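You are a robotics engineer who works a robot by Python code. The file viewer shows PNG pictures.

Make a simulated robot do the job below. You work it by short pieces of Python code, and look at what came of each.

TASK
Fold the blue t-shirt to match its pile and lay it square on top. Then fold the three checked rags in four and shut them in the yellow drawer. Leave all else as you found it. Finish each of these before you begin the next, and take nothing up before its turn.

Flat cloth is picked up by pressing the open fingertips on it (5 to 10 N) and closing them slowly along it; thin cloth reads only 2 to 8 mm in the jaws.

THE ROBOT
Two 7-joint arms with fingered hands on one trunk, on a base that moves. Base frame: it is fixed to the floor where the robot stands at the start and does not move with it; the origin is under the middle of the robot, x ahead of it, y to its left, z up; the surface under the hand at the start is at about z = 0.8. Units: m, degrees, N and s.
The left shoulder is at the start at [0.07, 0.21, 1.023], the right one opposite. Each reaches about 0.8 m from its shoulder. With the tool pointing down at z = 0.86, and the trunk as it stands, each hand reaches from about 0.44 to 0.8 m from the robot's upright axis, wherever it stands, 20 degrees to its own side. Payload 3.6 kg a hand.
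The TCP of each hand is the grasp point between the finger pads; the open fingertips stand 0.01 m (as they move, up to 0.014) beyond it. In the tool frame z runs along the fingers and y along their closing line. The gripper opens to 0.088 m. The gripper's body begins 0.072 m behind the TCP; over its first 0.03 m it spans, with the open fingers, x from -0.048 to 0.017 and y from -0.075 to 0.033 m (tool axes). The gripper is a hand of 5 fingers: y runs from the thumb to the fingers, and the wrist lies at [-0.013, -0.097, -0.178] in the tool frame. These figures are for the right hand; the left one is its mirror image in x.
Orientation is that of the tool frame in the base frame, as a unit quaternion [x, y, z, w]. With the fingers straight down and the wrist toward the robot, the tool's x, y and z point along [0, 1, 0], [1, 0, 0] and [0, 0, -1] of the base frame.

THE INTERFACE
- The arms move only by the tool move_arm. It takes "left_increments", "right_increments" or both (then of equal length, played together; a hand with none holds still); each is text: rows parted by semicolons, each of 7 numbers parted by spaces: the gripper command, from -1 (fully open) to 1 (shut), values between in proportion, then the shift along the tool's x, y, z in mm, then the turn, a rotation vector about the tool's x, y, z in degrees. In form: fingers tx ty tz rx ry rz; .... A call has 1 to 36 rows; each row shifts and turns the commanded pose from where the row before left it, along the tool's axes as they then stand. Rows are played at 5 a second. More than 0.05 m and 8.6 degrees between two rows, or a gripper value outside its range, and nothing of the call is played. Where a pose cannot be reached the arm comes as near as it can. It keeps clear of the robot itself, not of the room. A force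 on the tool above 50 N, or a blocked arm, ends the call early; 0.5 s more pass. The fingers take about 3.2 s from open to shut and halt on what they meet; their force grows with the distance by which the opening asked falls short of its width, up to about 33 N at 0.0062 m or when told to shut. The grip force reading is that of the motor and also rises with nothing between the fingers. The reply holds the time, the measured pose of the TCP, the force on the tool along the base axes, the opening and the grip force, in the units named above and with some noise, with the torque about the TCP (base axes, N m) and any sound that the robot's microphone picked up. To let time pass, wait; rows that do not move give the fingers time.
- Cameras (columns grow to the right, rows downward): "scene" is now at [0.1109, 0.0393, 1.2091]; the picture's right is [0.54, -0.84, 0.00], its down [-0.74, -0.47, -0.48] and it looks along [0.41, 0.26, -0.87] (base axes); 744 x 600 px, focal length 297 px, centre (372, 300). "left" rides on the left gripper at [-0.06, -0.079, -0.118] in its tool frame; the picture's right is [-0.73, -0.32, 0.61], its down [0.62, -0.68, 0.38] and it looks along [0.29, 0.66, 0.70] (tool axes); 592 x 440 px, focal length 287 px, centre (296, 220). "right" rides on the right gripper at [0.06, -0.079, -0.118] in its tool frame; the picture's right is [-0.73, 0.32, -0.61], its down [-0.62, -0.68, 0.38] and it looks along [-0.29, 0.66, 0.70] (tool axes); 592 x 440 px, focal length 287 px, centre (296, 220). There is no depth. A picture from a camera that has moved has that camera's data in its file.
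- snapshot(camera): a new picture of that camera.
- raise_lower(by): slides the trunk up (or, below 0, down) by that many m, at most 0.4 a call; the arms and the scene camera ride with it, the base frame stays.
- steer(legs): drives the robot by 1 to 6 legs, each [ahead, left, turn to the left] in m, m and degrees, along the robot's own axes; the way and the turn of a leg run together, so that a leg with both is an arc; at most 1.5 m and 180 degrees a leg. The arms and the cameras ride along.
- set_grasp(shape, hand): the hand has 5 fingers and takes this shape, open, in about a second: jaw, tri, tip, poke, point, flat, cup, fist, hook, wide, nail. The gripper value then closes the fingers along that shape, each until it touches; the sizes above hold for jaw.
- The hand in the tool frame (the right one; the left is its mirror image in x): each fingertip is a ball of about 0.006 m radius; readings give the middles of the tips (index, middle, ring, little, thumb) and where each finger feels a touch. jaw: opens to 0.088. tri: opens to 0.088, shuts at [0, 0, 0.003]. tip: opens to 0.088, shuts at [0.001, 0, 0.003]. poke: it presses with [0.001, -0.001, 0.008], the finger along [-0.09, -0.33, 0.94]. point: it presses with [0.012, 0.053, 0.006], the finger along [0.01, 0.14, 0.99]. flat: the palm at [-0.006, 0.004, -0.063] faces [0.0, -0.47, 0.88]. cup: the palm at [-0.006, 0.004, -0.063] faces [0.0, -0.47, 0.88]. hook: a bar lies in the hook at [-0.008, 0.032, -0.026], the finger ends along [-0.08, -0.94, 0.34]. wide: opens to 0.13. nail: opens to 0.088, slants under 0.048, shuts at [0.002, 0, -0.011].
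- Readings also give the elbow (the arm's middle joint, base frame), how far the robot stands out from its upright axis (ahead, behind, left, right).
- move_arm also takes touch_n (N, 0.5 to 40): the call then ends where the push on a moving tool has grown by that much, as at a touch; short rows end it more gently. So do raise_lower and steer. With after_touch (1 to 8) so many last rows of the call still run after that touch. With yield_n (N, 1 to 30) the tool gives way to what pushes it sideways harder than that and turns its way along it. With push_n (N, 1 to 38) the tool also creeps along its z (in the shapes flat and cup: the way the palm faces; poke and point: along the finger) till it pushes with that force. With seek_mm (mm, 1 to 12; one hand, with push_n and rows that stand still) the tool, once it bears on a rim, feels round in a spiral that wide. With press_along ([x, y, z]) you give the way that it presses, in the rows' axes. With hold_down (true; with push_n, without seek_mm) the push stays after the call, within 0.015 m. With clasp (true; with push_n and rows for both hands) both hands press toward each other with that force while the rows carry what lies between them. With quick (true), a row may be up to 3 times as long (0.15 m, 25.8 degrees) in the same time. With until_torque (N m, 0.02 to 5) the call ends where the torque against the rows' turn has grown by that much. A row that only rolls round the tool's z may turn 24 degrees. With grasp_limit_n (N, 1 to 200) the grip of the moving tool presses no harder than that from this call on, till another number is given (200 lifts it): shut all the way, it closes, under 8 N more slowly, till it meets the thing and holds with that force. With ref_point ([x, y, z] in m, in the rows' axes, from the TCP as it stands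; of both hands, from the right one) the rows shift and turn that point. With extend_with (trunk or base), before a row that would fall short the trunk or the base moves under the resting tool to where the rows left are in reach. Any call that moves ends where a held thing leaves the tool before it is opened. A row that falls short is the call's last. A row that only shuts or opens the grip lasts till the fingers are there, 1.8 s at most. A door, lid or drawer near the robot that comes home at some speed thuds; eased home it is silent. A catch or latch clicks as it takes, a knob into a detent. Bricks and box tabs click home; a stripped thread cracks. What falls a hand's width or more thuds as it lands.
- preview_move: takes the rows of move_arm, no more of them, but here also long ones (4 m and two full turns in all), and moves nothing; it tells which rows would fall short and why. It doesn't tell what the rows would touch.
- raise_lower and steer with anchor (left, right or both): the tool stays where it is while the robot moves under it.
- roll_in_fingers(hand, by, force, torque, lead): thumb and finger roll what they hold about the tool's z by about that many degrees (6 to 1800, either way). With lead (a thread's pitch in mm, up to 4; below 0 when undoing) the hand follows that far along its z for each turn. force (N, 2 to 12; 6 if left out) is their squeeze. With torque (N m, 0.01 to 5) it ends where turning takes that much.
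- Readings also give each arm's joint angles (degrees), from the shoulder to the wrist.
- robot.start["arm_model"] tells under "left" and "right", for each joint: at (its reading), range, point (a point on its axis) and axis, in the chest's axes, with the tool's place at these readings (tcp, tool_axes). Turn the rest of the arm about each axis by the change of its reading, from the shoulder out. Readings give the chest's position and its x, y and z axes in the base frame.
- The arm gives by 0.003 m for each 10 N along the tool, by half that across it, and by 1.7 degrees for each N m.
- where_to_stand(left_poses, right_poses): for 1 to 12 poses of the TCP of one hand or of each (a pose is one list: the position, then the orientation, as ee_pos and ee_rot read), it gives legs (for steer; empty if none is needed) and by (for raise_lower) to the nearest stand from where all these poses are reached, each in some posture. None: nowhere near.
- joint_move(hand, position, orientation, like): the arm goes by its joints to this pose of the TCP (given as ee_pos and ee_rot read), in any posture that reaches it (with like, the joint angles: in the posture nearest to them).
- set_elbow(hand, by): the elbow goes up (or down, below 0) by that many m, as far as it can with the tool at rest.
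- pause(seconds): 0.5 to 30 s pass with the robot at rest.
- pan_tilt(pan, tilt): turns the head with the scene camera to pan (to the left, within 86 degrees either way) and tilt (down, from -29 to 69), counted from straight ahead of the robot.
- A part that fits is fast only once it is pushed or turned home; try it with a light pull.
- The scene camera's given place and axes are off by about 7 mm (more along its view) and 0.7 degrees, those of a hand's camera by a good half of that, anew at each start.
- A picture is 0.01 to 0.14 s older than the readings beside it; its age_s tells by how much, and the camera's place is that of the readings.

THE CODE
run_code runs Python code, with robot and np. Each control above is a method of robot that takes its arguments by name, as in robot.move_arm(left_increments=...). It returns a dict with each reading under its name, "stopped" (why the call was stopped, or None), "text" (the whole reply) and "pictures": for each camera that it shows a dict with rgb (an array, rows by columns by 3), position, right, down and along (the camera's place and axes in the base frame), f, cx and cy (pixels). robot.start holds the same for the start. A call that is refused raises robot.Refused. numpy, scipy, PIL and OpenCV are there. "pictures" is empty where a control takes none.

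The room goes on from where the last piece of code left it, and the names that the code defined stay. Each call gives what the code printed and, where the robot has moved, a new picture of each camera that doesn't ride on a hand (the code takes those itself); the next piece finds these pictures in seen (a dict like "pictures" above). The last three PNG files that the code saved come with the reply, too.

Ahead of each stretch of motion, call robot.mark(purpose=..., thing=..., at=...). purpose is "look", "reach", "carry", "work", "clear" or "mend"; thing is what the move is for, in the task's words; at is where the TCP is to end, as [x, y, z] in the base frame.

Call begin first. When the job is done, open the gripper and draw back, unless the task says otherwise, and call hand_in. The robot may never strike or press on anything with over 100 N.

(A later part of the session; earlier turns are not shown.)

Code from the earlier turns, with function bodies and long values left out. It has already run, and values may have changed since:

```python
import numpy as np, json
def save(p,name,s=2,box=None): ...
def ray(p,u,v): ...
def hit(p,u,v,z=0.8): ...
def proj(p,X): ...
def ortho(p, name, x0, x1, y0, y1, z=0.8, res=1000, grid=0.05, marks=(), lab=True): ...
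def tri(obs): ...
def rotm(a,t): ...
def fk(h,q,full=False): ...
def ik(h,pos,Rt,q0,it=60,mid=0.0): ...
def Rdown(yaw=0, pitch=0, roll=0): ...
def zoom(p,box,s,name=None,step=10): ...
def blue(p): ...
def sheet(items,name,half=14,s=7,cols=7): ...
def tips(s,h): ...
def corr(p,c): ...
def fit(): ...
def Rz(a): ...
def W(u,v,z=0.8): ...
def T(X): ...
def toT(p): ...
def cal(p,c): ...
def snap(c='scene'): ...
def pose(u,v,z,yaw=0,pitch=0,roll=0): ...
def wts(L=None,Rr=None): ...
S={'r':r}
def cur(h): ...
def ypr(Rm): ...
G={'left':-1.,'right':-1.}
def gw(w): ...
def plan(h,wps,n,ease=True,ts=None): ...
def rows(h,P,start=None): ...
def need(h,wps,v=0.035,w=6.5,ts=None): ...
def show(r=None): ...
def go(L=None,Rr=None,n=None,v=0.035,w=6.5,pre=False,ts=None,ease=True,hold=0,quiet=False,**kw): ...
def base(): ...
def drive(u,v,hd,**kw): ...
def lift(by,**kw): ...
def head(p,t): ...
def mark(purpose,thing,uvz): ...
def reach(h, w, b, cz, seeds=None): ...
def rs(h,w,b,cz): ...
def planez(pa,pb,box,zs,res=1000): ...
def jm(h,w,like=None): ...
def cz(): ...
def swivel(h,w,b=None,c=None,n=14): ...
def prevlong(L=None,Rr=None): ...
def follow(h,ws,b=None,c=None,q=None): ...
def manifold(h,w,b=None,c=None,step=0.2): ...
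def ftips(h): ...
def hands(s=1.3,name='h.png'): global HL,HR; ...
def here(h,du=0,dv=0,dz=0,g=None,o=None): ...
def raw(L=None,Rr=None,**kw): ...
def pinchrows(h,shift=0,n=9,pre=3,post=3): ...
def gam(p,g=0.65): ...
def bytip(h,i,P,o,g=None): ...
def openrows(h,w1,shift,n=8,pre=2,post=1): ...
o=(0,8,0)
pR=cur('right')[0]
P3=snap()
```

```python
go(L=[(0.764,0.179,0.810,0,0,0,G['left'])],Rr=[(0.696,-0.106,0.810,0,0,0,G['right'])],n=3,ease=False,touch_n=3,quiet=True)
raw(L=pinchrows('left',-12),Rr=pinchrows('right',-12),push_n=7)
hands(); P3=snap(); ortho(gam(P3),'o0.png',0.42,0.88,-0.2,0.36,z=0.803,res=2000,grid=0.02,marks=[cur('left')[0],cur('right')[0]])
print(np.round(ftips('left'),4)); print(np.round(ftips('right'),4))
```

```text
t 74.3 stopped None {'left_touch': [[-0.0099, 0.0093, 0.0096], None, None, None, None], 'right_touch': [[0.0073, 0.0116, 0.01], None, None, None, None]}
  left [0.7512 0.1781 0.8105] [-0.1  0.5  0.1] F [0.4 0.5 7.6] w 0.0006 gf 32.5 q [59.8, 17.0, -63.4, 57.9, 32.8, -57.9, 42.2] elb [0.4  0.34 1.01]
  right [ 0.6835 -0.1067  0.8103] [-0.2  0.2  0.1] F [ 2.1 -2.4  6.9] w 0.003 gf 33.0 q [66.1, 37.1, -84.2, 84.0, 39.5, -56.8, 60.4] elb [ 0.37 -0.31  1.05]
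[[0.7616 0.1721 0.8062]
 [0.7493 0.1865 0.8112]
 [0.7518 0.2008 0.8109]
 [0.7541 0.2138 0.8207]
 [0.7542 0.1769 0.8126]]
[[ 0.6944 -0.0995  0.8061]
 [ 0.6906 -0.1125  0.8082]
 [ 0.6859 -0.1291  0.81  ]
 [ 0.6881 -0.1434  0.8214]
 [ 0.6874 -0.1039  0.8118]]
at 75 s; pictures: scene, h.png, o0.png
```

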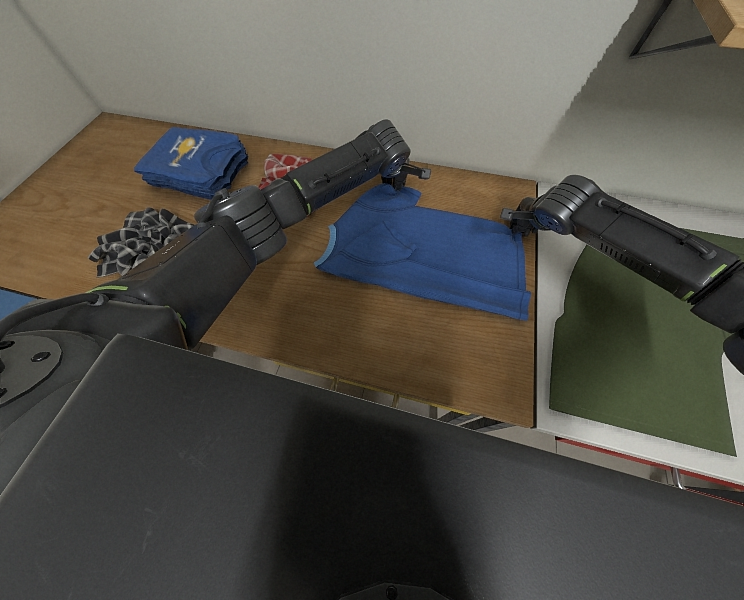

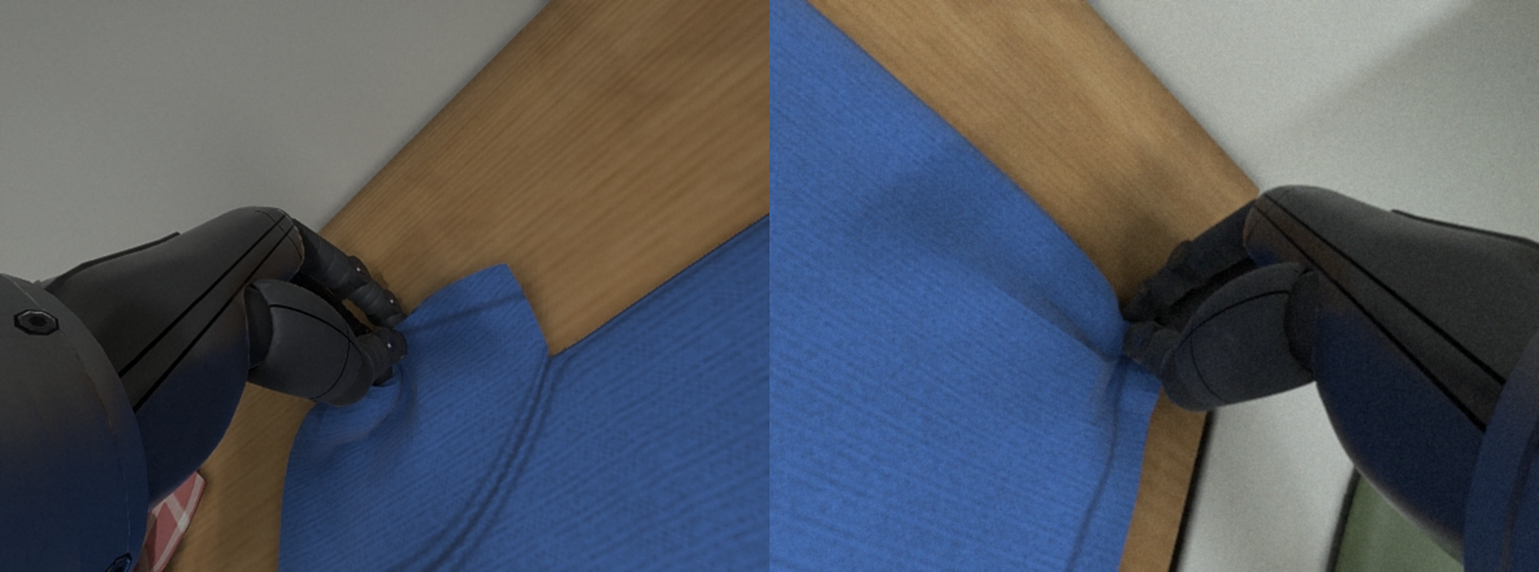

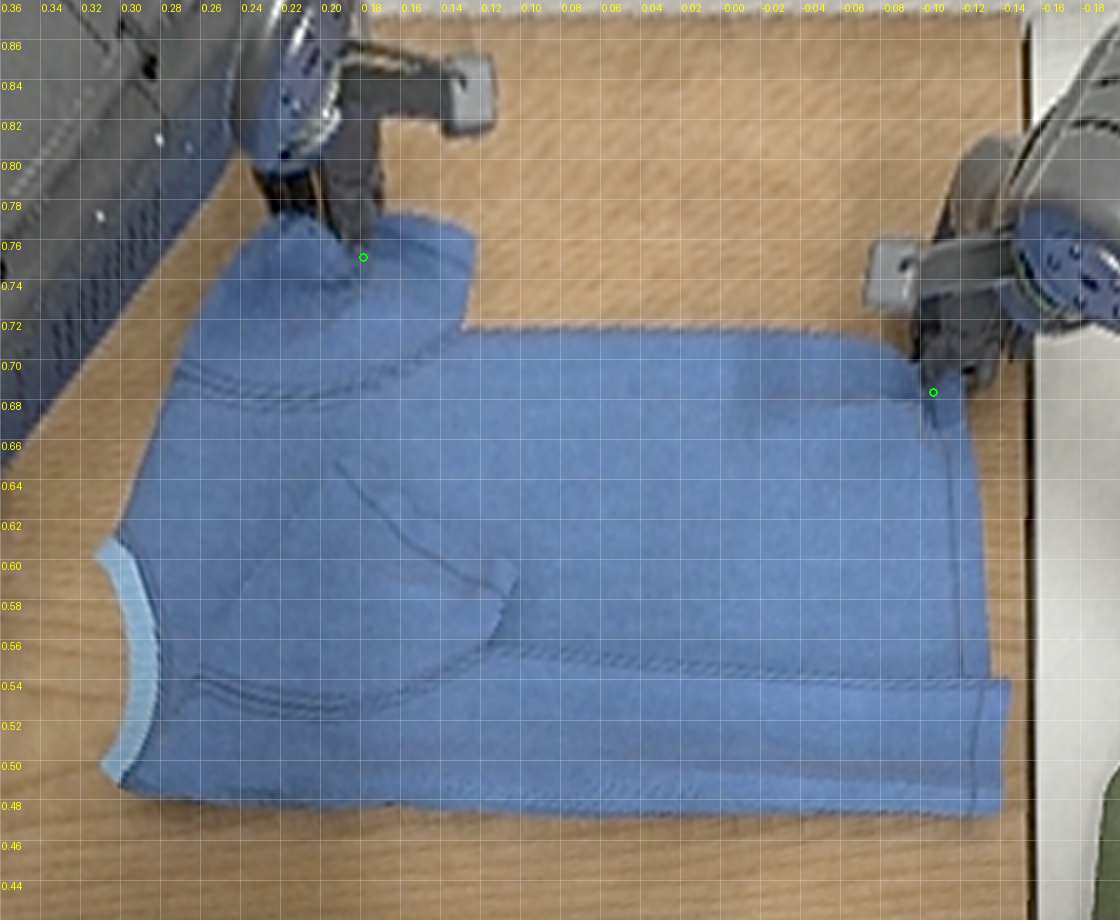

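```python
Lw=[(0.746,0.178,0.845,0,3,0,1),(0.715,0.178,0.885,0,10,0,1),(0.652,0.178,0.903,0,20,0,1),(0.60,0.178,0.882,0,28,0,1),(0.572,0.178,0.852,0,33,0,1),(0.563,0.178,0.829,0,35,0,1)]
Rw=[(0.683,-0.107,0.827,0,3,0,1),(0.672,-0.108,0.844,0,10,0,1),(0.649,-0.109,0.852,0,20,0,1),(0.628,-0.11,0.847,0,28,0,1),(0.616,-0.11,0.837,0,33,0,1),(0.611,-0.11,0.827,0,35,0,1)]
ts=[.14,.33,.55,.75,.9,1]
go(L=Lw,Rr=Rw,n=18,ts=ts,pre=True)
def follow(h,ws,b=None,c=None,q=None):
    b=base() if b is None else b; c=cz() if c is None else c; q=S['r'][h+'_joint angles'] if q is None else q
    Rb=Rz(b[2])
    for w in ws:
        q,e,mg=ik(h,Rb.T@(np.array(w[:3])-[b[0],b[1],c]),Rb.T@Rdown(*w[3:6]),q); pts=fk(h,q,True)[2]
        print('  ',h,np.round(w[:6],3).tolist(),np.round(q).astype(int),'err %.3f mg %d'%(e,mg),'elb',np.round(Rb@pts[3]+[b[0],b[1],c],2),'wr',np.round(Rb@pts[5]+[b[0],b[1],c],2))
follow('left',Lw); follow('right',Rw)
```

```text
18 rows: every row is in reach
left fingertips at the last pose, as now bent (base frame): [[0.532, 0.276, 0.829], [0.513, 0.288, 0.826], [0.516, 0.302, 0.826], [0.509, 0.314, 0.835], [0.522, 0.279, 0.83]]
right fingertips at the last pose, as now bent (base frame): [[0.63, 0.014, 0.827], [0.63, 0.001, 0.826], [0.626, -0.018, 0.826], [0.624, -0.03, 0.836], [0.621, 0.008, 0.828]]
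   left [0.746, 0.178, 0.845, 0.0, 3.0, 0.0] [ 66  21 -73  65  37 -58  50] err 0.000 mg 22 elb [0.4  0.36 1.04] wr [0.64 0.19 1.02]
   left [0.715, 0.178, 0.885, 0.0, 10.0, 0.0] [ 71  31 -82  85  32 -62  66] err 0.000 mg 19 elb [0.39 0.41 1.07] wr [0.59 0.19 1.04]
   left [0.652, 0.178, 0.903, 0.0, 20.0, 0.0] [ 68  40 -84 108  15 -70  80] err 0.000 mg 11 elb [0.36 0.45 1.06] wr [0.5  0.19 1.04]
   left [0.6, 0.178, 0.882, 0.0, 28.0, 0.0] [ 44  41 -69 119  -7 -74  76] err 0.000 mg 6 elb [0.31 0.46 0.98] wr [0.43 0.19 0.99]
   left [0.572, 0.178, 0.852, 0.0, 33.0, 0.0] [ 14  32 -46 121 -25 -64  62] err 0.000 mg 16 elb [0.22 0.42 0.9 ] wr [0.39 0.19 0.95]
   left [0.563, 0.178, 0.829, 0.0, 35.0, 0.0] [  2  23 -36 118 -33 -54  55] err 0.000 mg 25 elb [0.17 0.38 0.87] wr [0.38 0.19 0.92]
   right [0.683, -0.107, 0.827, 0.0, 3.0, 0.0] [ 66  38 -83  86  37 -57  61] err 0.000 mg 23 elb [ 0.36 -0.31  1.05] wr [ 0.58 -0.12  1.  ]
   right [0.672, -0.108, 0.844, 0.0, 10.0, 0.0] [ 63  42 -80  95  27 -58  67] err 0.000 mg 22 elb [ 0.35 -0.33  1.05] wr [ 0.55 -0.12  1.  ]
   right [0.649, -0.109, 0.852, 0.0, 20.0, 0.0] [ 53  46 -74 106   9 -60  74] err 0.000 mg 21 elb [ 0.32 -0.35  1.02] wr [ 0.5  -0.12  0.99]
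   right [0.628, -0.11, 0.847, 0.0, 28.0, 0.0] [ 38  47 -64 111  -7 -59  76] err 0.000 mg 21 elb [ 0.28 -0.35  0.98] wr [ 0.46 -0.12  0.96]
   right [0.616, -0.11, 0.837, 0.0, 33.0, 0.0] [ 25  43 -53 112 -19 -56  73] err 0.000 mg 25 elb [ 0.24 -0.34  0.95] wr [ 0.44 -0.12  0.93]
   right [0.611, -0.11, 0.827, 0.0, 35.0, 0.0] [ 16  39 -44 111 -24 -51  69] err 0.000 mg 29 elb [ 0.22 -0.32  0.92] wr [ 0.43 -0.12  0.92]
at 75 s; pictures: scene
```

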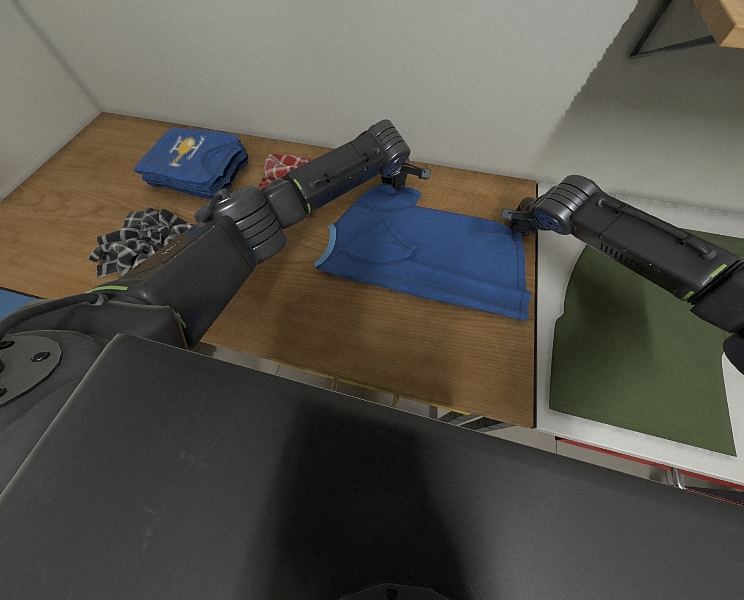

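```python
_rows=rows
def rows(h,P,start=None):
    if start is None:
        p,Rm=cur(h); F=T(S['r'][h+'_contact_force'])
        if F[2]>2.5: p=p-np.array([0,0,0.0004*F[2]])
        start=(p,Rm)
    return _rows(h,P,start)
mark('work','blue t-shirt',(0.563,0.178,0.829))
go(L=Lw[:3],Rr=Rw[:3],n=10,ts=[.27,.62,1])
hands(); P2=snap(); zoom(P2,(300,140,560,340),4,'z1.png',0)
```

```text
t 78.0 stopped None {}
  left [0.6523 0.1785 0.9026] [ 0.  19.7 -0.1] F [0.1 0.5 0.6] w 0.0 gf 33.1 q [50.2, 36.7, -62.4, 109.5, 10.4, -73.7, 65.0] elb [0.34 0.43 1.  ]
  right [ 0.6489 -0.1076  0.8519] [ 0.2 19.6 -0.1] F [ 1.4 -0.9  0.3] w 0.0027 gf 32.9 q [58.7, 47.6, -81.6, 107.4, 9.4, -60.5, 79.4] elb [ 0.33 -0.36  1.04]
at 78 s; pictures: scene, h.png, z1.png
```

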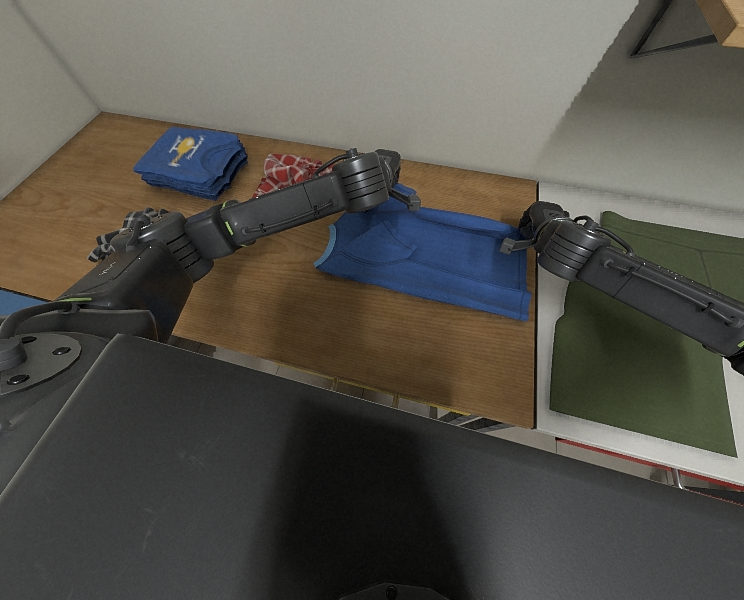

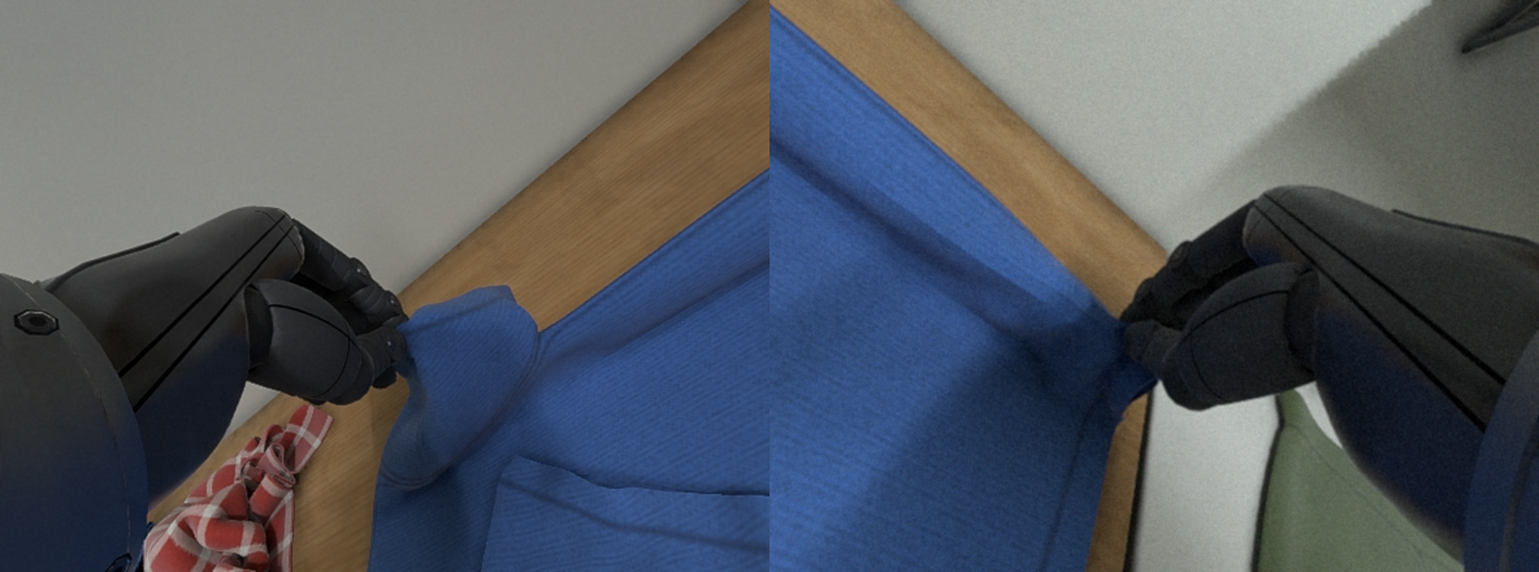

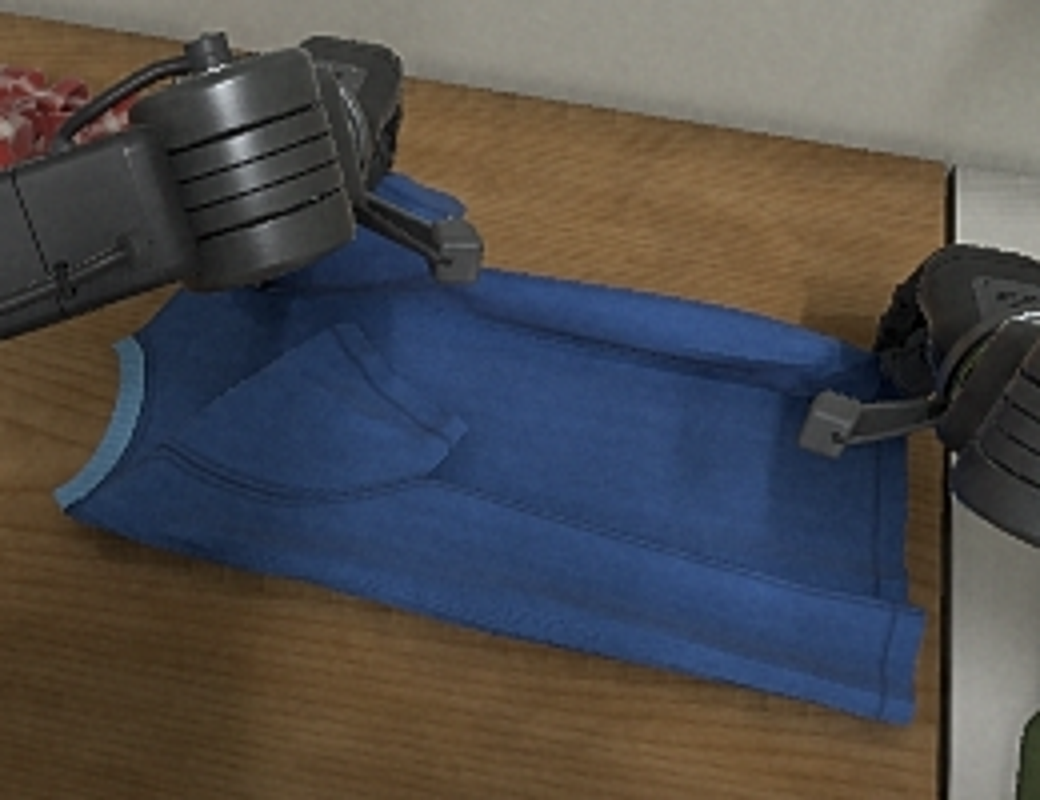

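```python
go(L=[(0.60,0.181,0.884,0,28,0,1),(0.572,0.182,0.854,0,33,0,1),(0.563,0.182,0.830,0,35,0,1)],Rr=[(0.626,-0.114,0.849,0,28,0,1),(0.613,-0.115,0.838,0,33,0,1),(0.609,-0.115,0.828,0,35,0,1)],n=9,ts=[.45,.78,1])
hands(); P3=snap(); ortho(gam(P3),'o0.png',0.42,0.78,-0.2,0.36,z=0.806,res=2000,grid=0.02,marks=[cur('left')[0],cur('right')[0]])
```

```text
t 80.8 stopped None {}
  left [0.5621 0.1826 0.83  ] [-0.1 34.8  0. ] F [0.3 0.7 1.8] w 0.0 gf 33.4 q [29.7, 43.0, -70.3, 120.2, -29.5, -70.6, 84.5] elb [0.26 0.46 0.95]
  right [ 0.6092 -0.1156  0.8279] [ 0.5 34.9 -0.3] F [ 1.7 -1.3  1. ] w 0.0024 gf 33.0 q [45.8, 51.4, -83.2, 113.2, -23.7, -62.1, 96.7] elb [ 0.29 -0.37  1.01]
at 81 s; pictures: scene, h.png, o0.png
```

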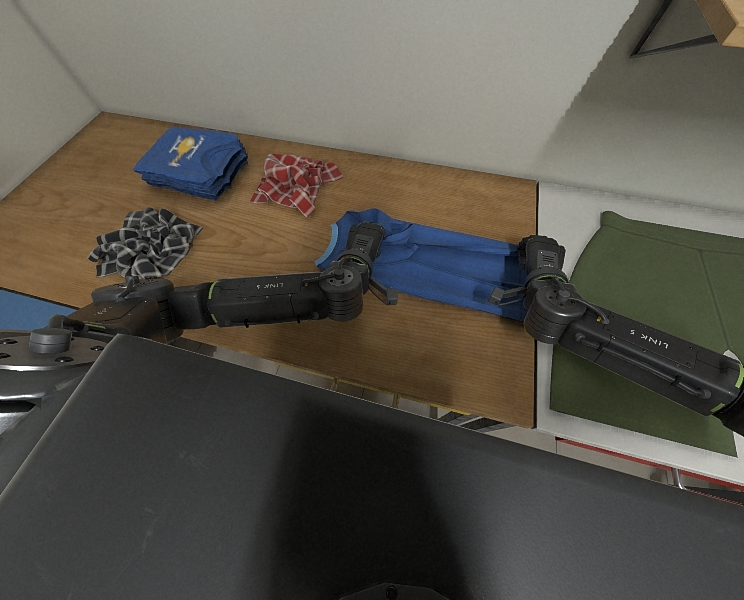

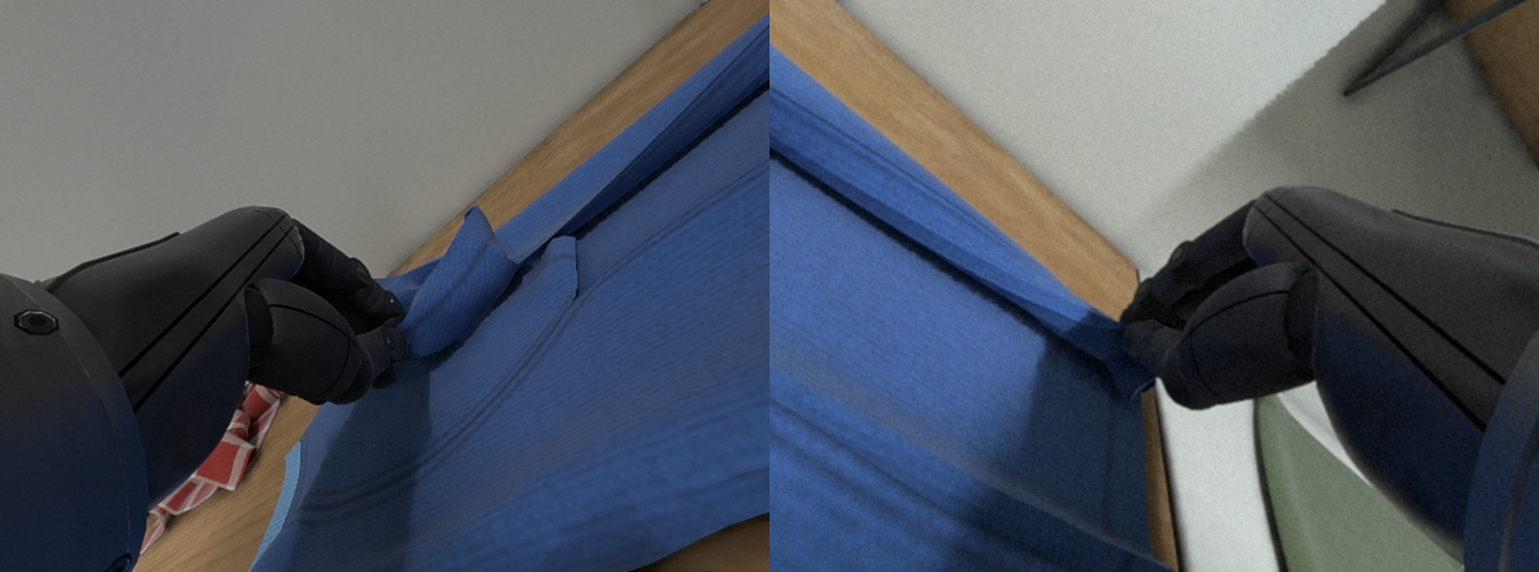

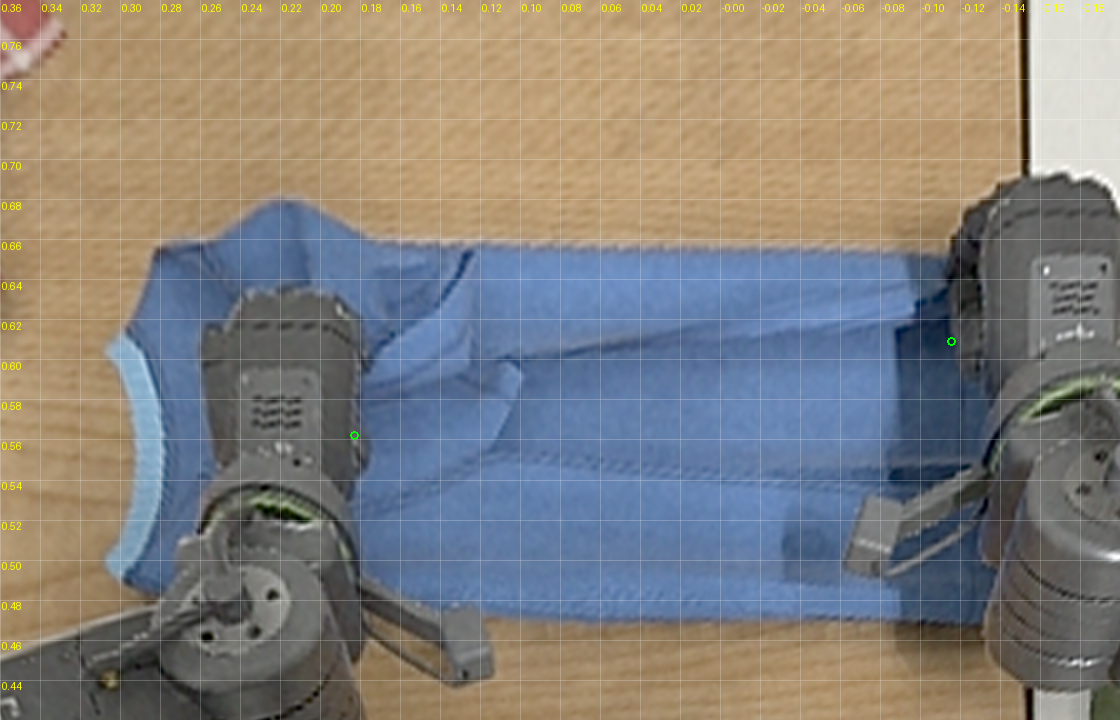

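```python
go(L=[(0.538,0.186,0.832,0,35,0,1)],Rr=[(0.604,-0.115,0.828,0,35,0,1)],n=5)
hands(); P3=snap(); ortho(gam(P3),'o0.png',0.42,0.78,-0.2,0.36,z=0.806,res=2000,grid=0.02,marks=[cur('left')[0],cur('right')[0]])
zoom(gam(HL),(200,100,520,360),4,'z1.png',0)
```

```text
t 82.2 stopped None {}
  left [0.5385 0.1861 0.832 ] [-0.  34.8  0.2] F [0.3 0.6 1.9] w 0.0 gf 32.9 q [25.0, 44.4, -68.5, 124.3, -32.1, -71.8, 83.4] elb [0.24 0.47 0.94]
  right [ 0.6041 -0.1153  0.8279] [-0.3 35.3 -0.1] F [ 1.5 -1.1  0.5] w 0.0024 gf 33.1 q [45.0, 51.4, -83.1, 114.0, -24.8, -63.3, 97.2] elb [ 0.28 -0.37  1.01]
at 82 s; pictures: scene, h.png, o0.png, z1.png
```

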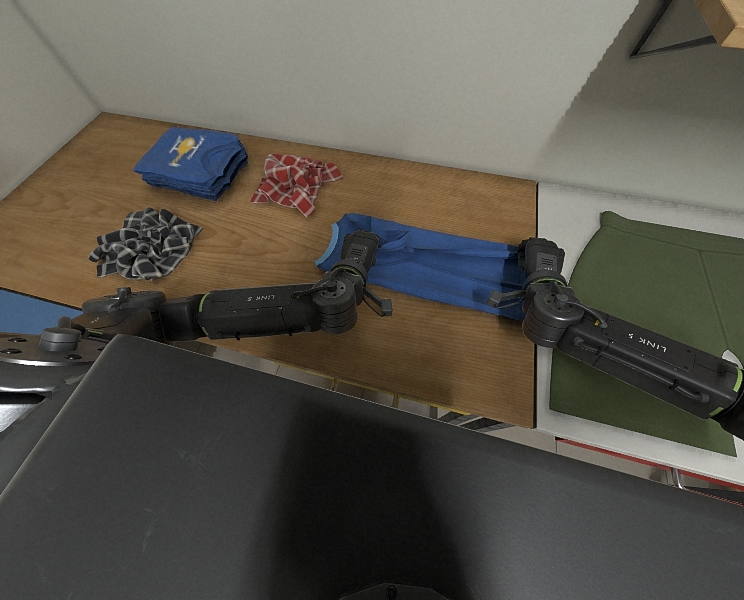

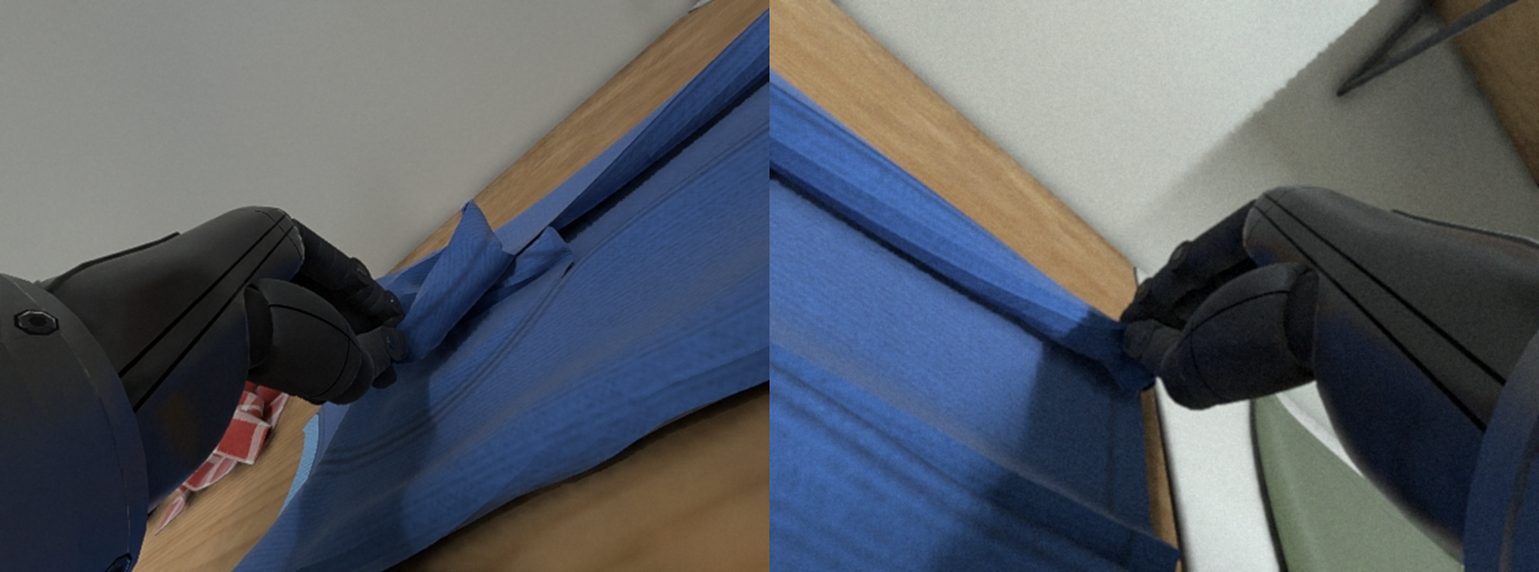

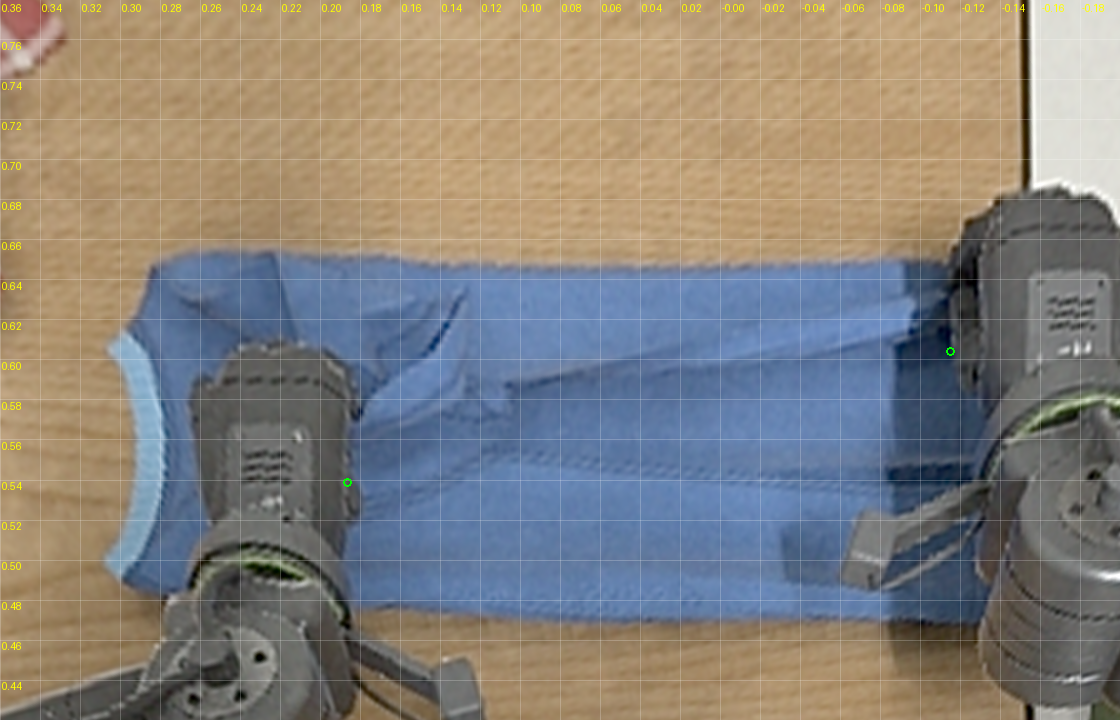

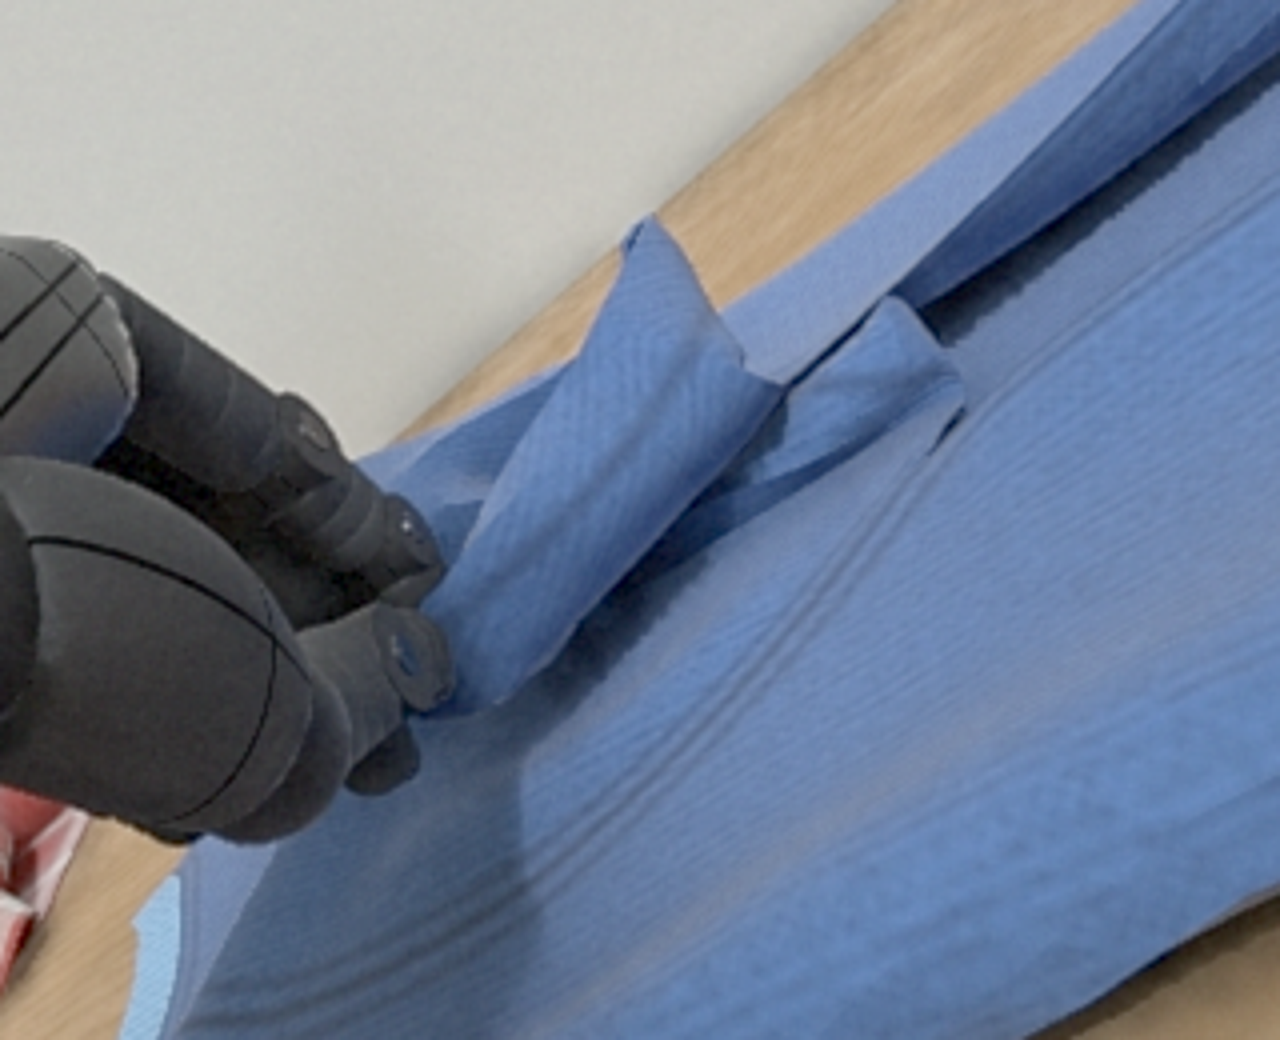

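```python
mark('clear','blue t-shirt',(0.53,0.186,0.835))
go(L=[(0.534,0.186,0.834,0,33,0,gw(0.03))],Rr=[(0.602,-0.115,0.830,0,33,0,gw(0.03))],n=6,ease=False)
hands(); P3=snap(); ortho(gam(P3),'o0.png',0.42,0.78,-0.2,0.36,z=0.806,res=2000,grid=0.02,marks=[cur('left')[0],cur('right')[0]])
print(np.round(ftips('left'),4)); print(np.round(ftips('right'),4))
```

```text
t 83.8 stopped None {}
  left [0.5346 0.1862 0.8337] [ 0.2 33.6 -0.3] F [0.4 0.9 1.3] w 0.0294 gf 0.0 q [25.0, 44.7, -68.1, 125.6, -30.2, -72.5, 82.5] elb [0.24 0.47 0.94]
  right [ 0.6016 -0.115   0.8302] [ 0.  32.8  0.3] F [ 1.4 -1.4  0.6] w 0.0294 gf 0.0 q [46.0, 52.3, -82.8, 115.2, -20.5, -62.5, 95.2] elb [ 0.29 -0.37  1.01]
[[0.5529 0.1816 0.8425]
 [0.5542 0.1957 0.8432]
 [0.5531 0.2091 0.8464]
 [0.5485 0.2224 0.8548]
 [0.5184 0.1861 0.8204]]
[[ 0.6207 -0.1098  0.8391]
 [ 0.6214 -0.1234  0.8393]
 [ 0.6192 -0.1373  0.8415]
 [ 0.6159 -0.1516  0.8511]
 [ 0.5846 -0.1138  0.8177]]
at 84 s; pictures: scene, h.png, o0.png
```

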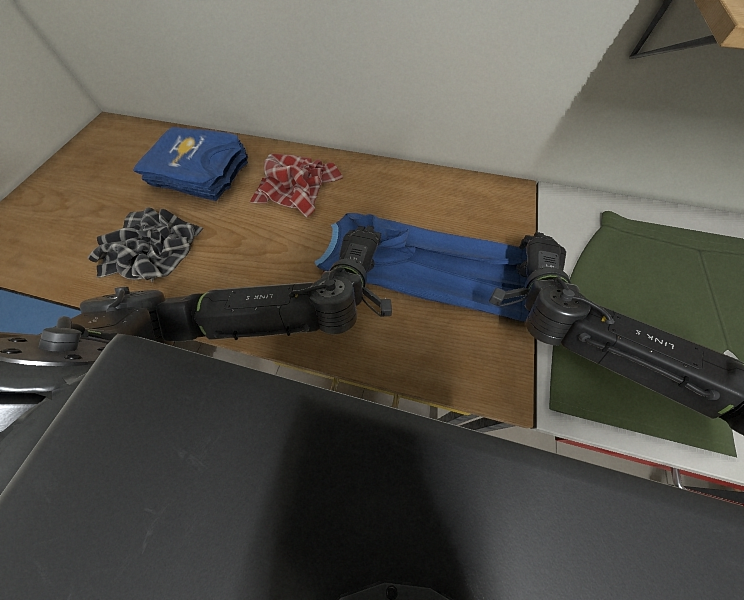

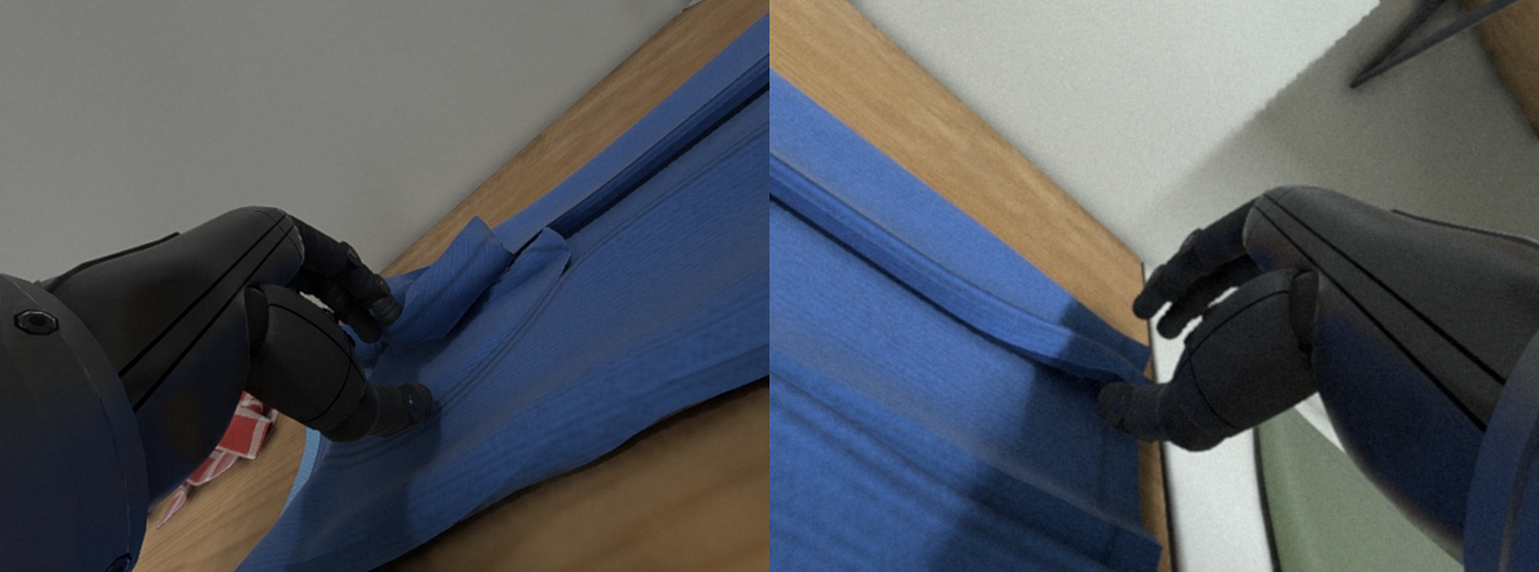

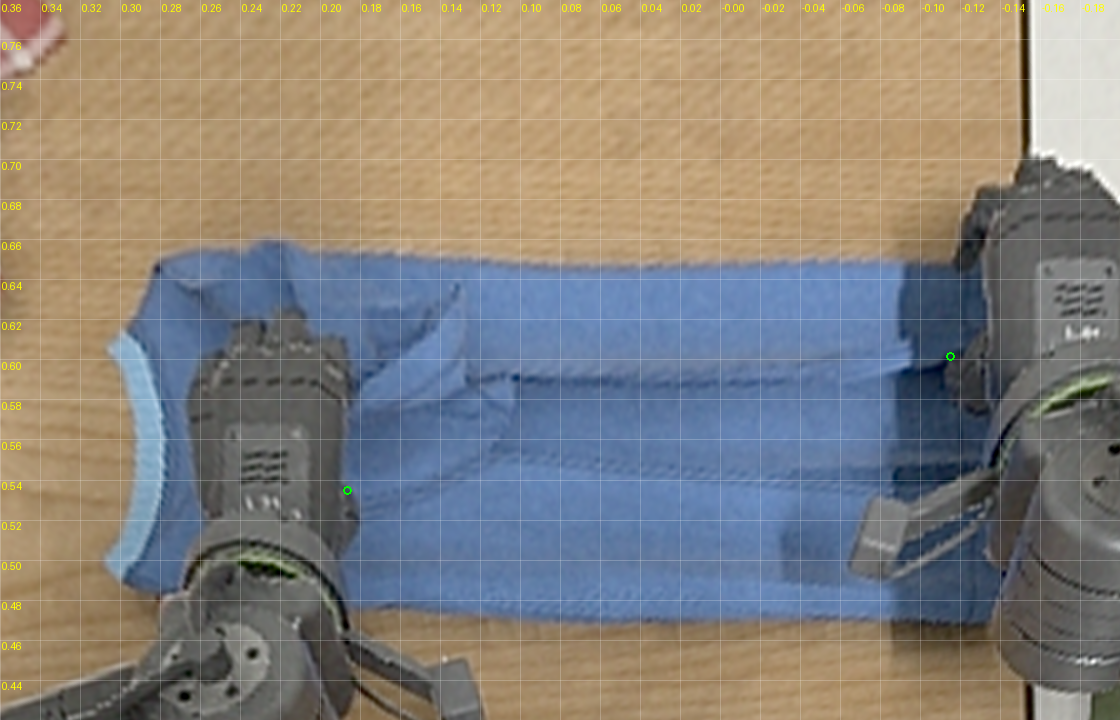

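```python
mark('mend','blue t-shirt',(0.60,0.19,0.85))
go(L=[(0.54,0.186,0.855,0,24,0,G['left']),(0.61,0.20,0.865,-5,-6,0,G['left'])],Rr=[(0.60,-0.115,0.85,0,24,0,G['right']),(0.61,-0.11,0.86,0,-6,0,G['right'])],ts=[.3,1])
hands(); P3=snap(); ortho(gam(P3),'o0.png',0.42,0.78,-0.2,0.36,z=0.806,res=2000,grid=0.02,marks=[cur('left')[0],cur('right')[0]])
ortho(gam(HL),'o1.png',0.48,0.72,0.02,0.32,z=0.812,res=3000,grid=0.02,marks=ftips('left'))
```

```text
t 86.2 stopped None {}
  left [0.6094 0.1997 0.8651] [-5.2 -6.4  0.1] F [-0.4  0.1 -0.4] w 0.03 gf 0.1 q [57.7, 39.9, -66.3, 103.6, 42.3, -78.0, 53.1] elb [0.35 0.45 1.03]
  right [ 0.6097 -0.1097  0.8597] [-0.2 -6.2 -0.1] F [-0.1  0.3 -0.3] w 0.0294 gf 0.0 q [68.1, 46.4, -81.1, 104.3, 46.4, -71.1, 62.7] elb [ 0.35 -0.35  1.07]
at 86 s; pictures: scene, h.png, o0.png, o1.png
```

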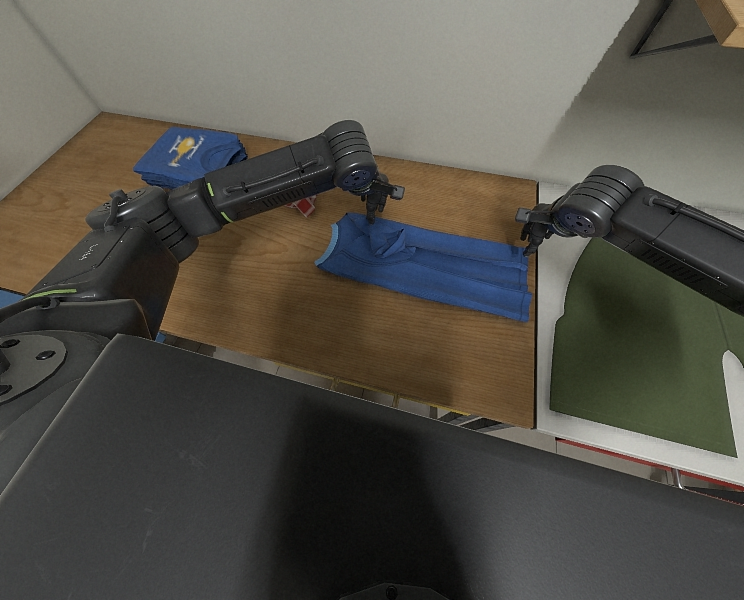

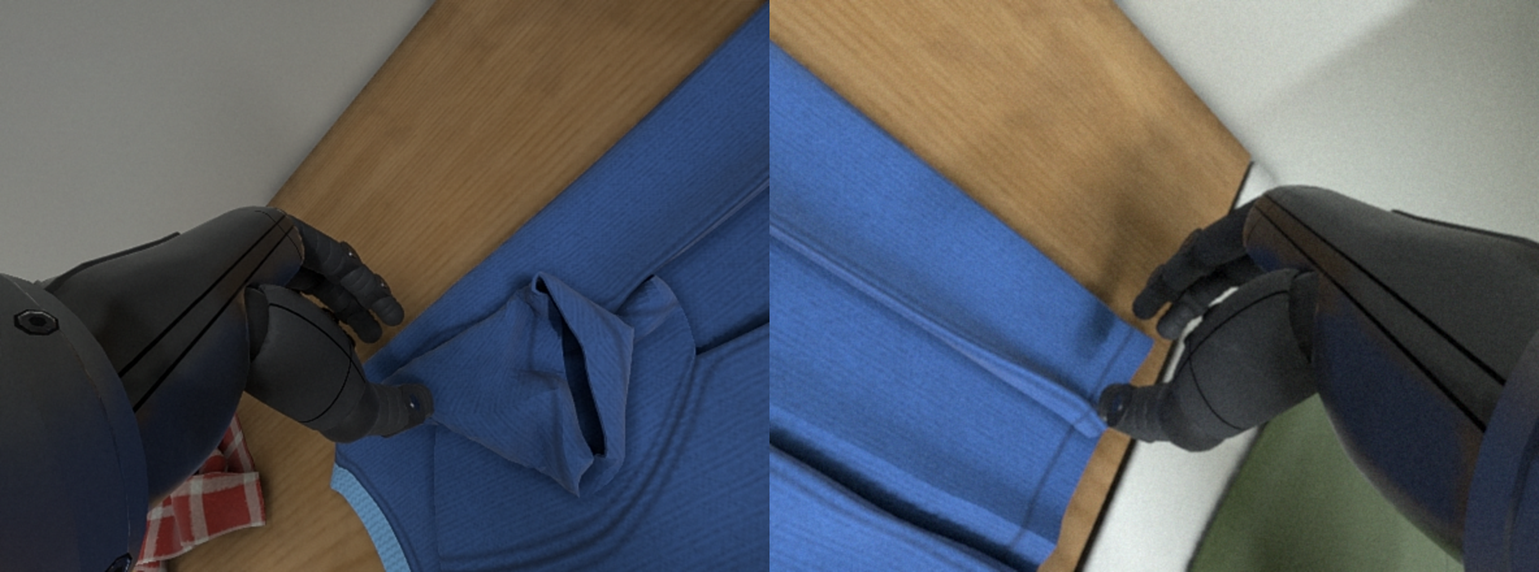

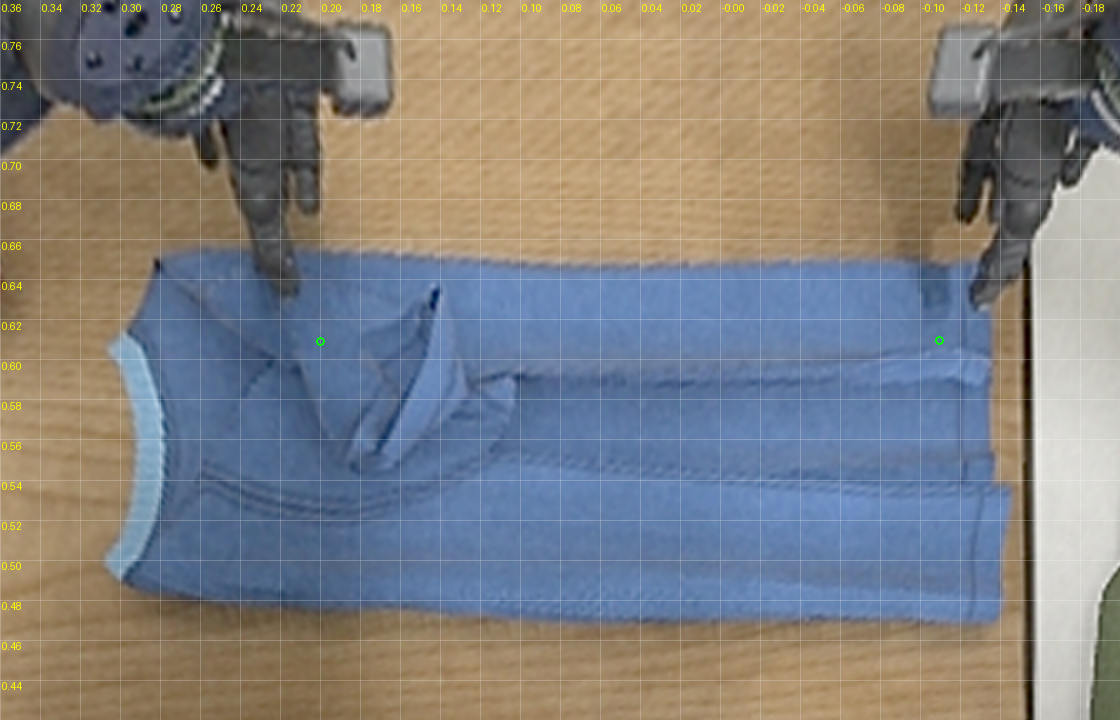

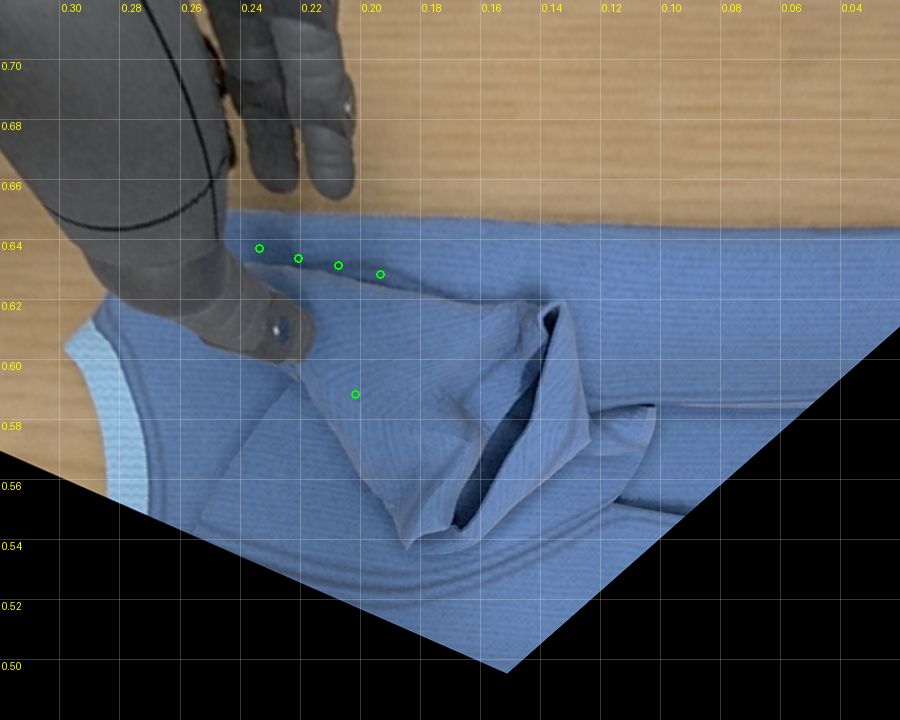

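```python
o=(-5,-12,0); o2=(0,-12,0)
go(L=[bytip('left',0,(0.638,0.145,0.848),o),bytip('left',0,(0.636,0.138,0.819),o)],Rr=[bytip('right',0,(0.624,-0.092,0.842),o2),bytip('right',0,(0.62,-0.09,0.8165),o2)],n=6,ts=[.55,1],quiet=True)
go(L=[bytip('left',0,(0.58,0.14,0.819),o),bytip('left',0,(0.535,0.15,0.819),o),bytip('left',0,(0.50,0.165,0.822),o),bytip('left',0,(0.49,0.18,0.85),(-8,-6,0))],
   Rr=[bytip('right',0,(0.592,-0.075,0.8165),o2),bytip('right',0,(0.582,-0.035,0.8165),o2),bytip('right',0,(0.578,0.005,0.817),o2),bytip('right',0,(0.572,0.02,0.85),(0,-6,0))],n=16,ts=[.3,.58,.82,1])
hands(); P3=snap(); ortho(gam(P3),'o0.png',0.42,0.78,-0.2,0.36,z=0.806,res=2000,grid=0.02,marks=[cur('left')[0],cur('right')[0]])
```

```text
t 91.7 stopped None {}
  left [0.4712 0.1881 0.8549] [-7.9 -5.8 -0.2] F [ 0.3  0.  -0.3] w 0.03 gf 0.1 q [83.1, 50.1, -107.9, 133.3, 38.3, -72.4, 87.3] elb [0.35 0.49 1.12]
  right [0.5515 0.0157 0.8553] [-0.3 -6.3 -0.2] F [ 0.4  0.2 -0.4] w 0.0294 gf 0.0 q [88.3, 28.0, -108.9, 110.5, 48.9, -72.0, 94.6] elb [ 0.41 -0.27  1.14]
at 92 s; pictures: scene, h.png, o0.png
```

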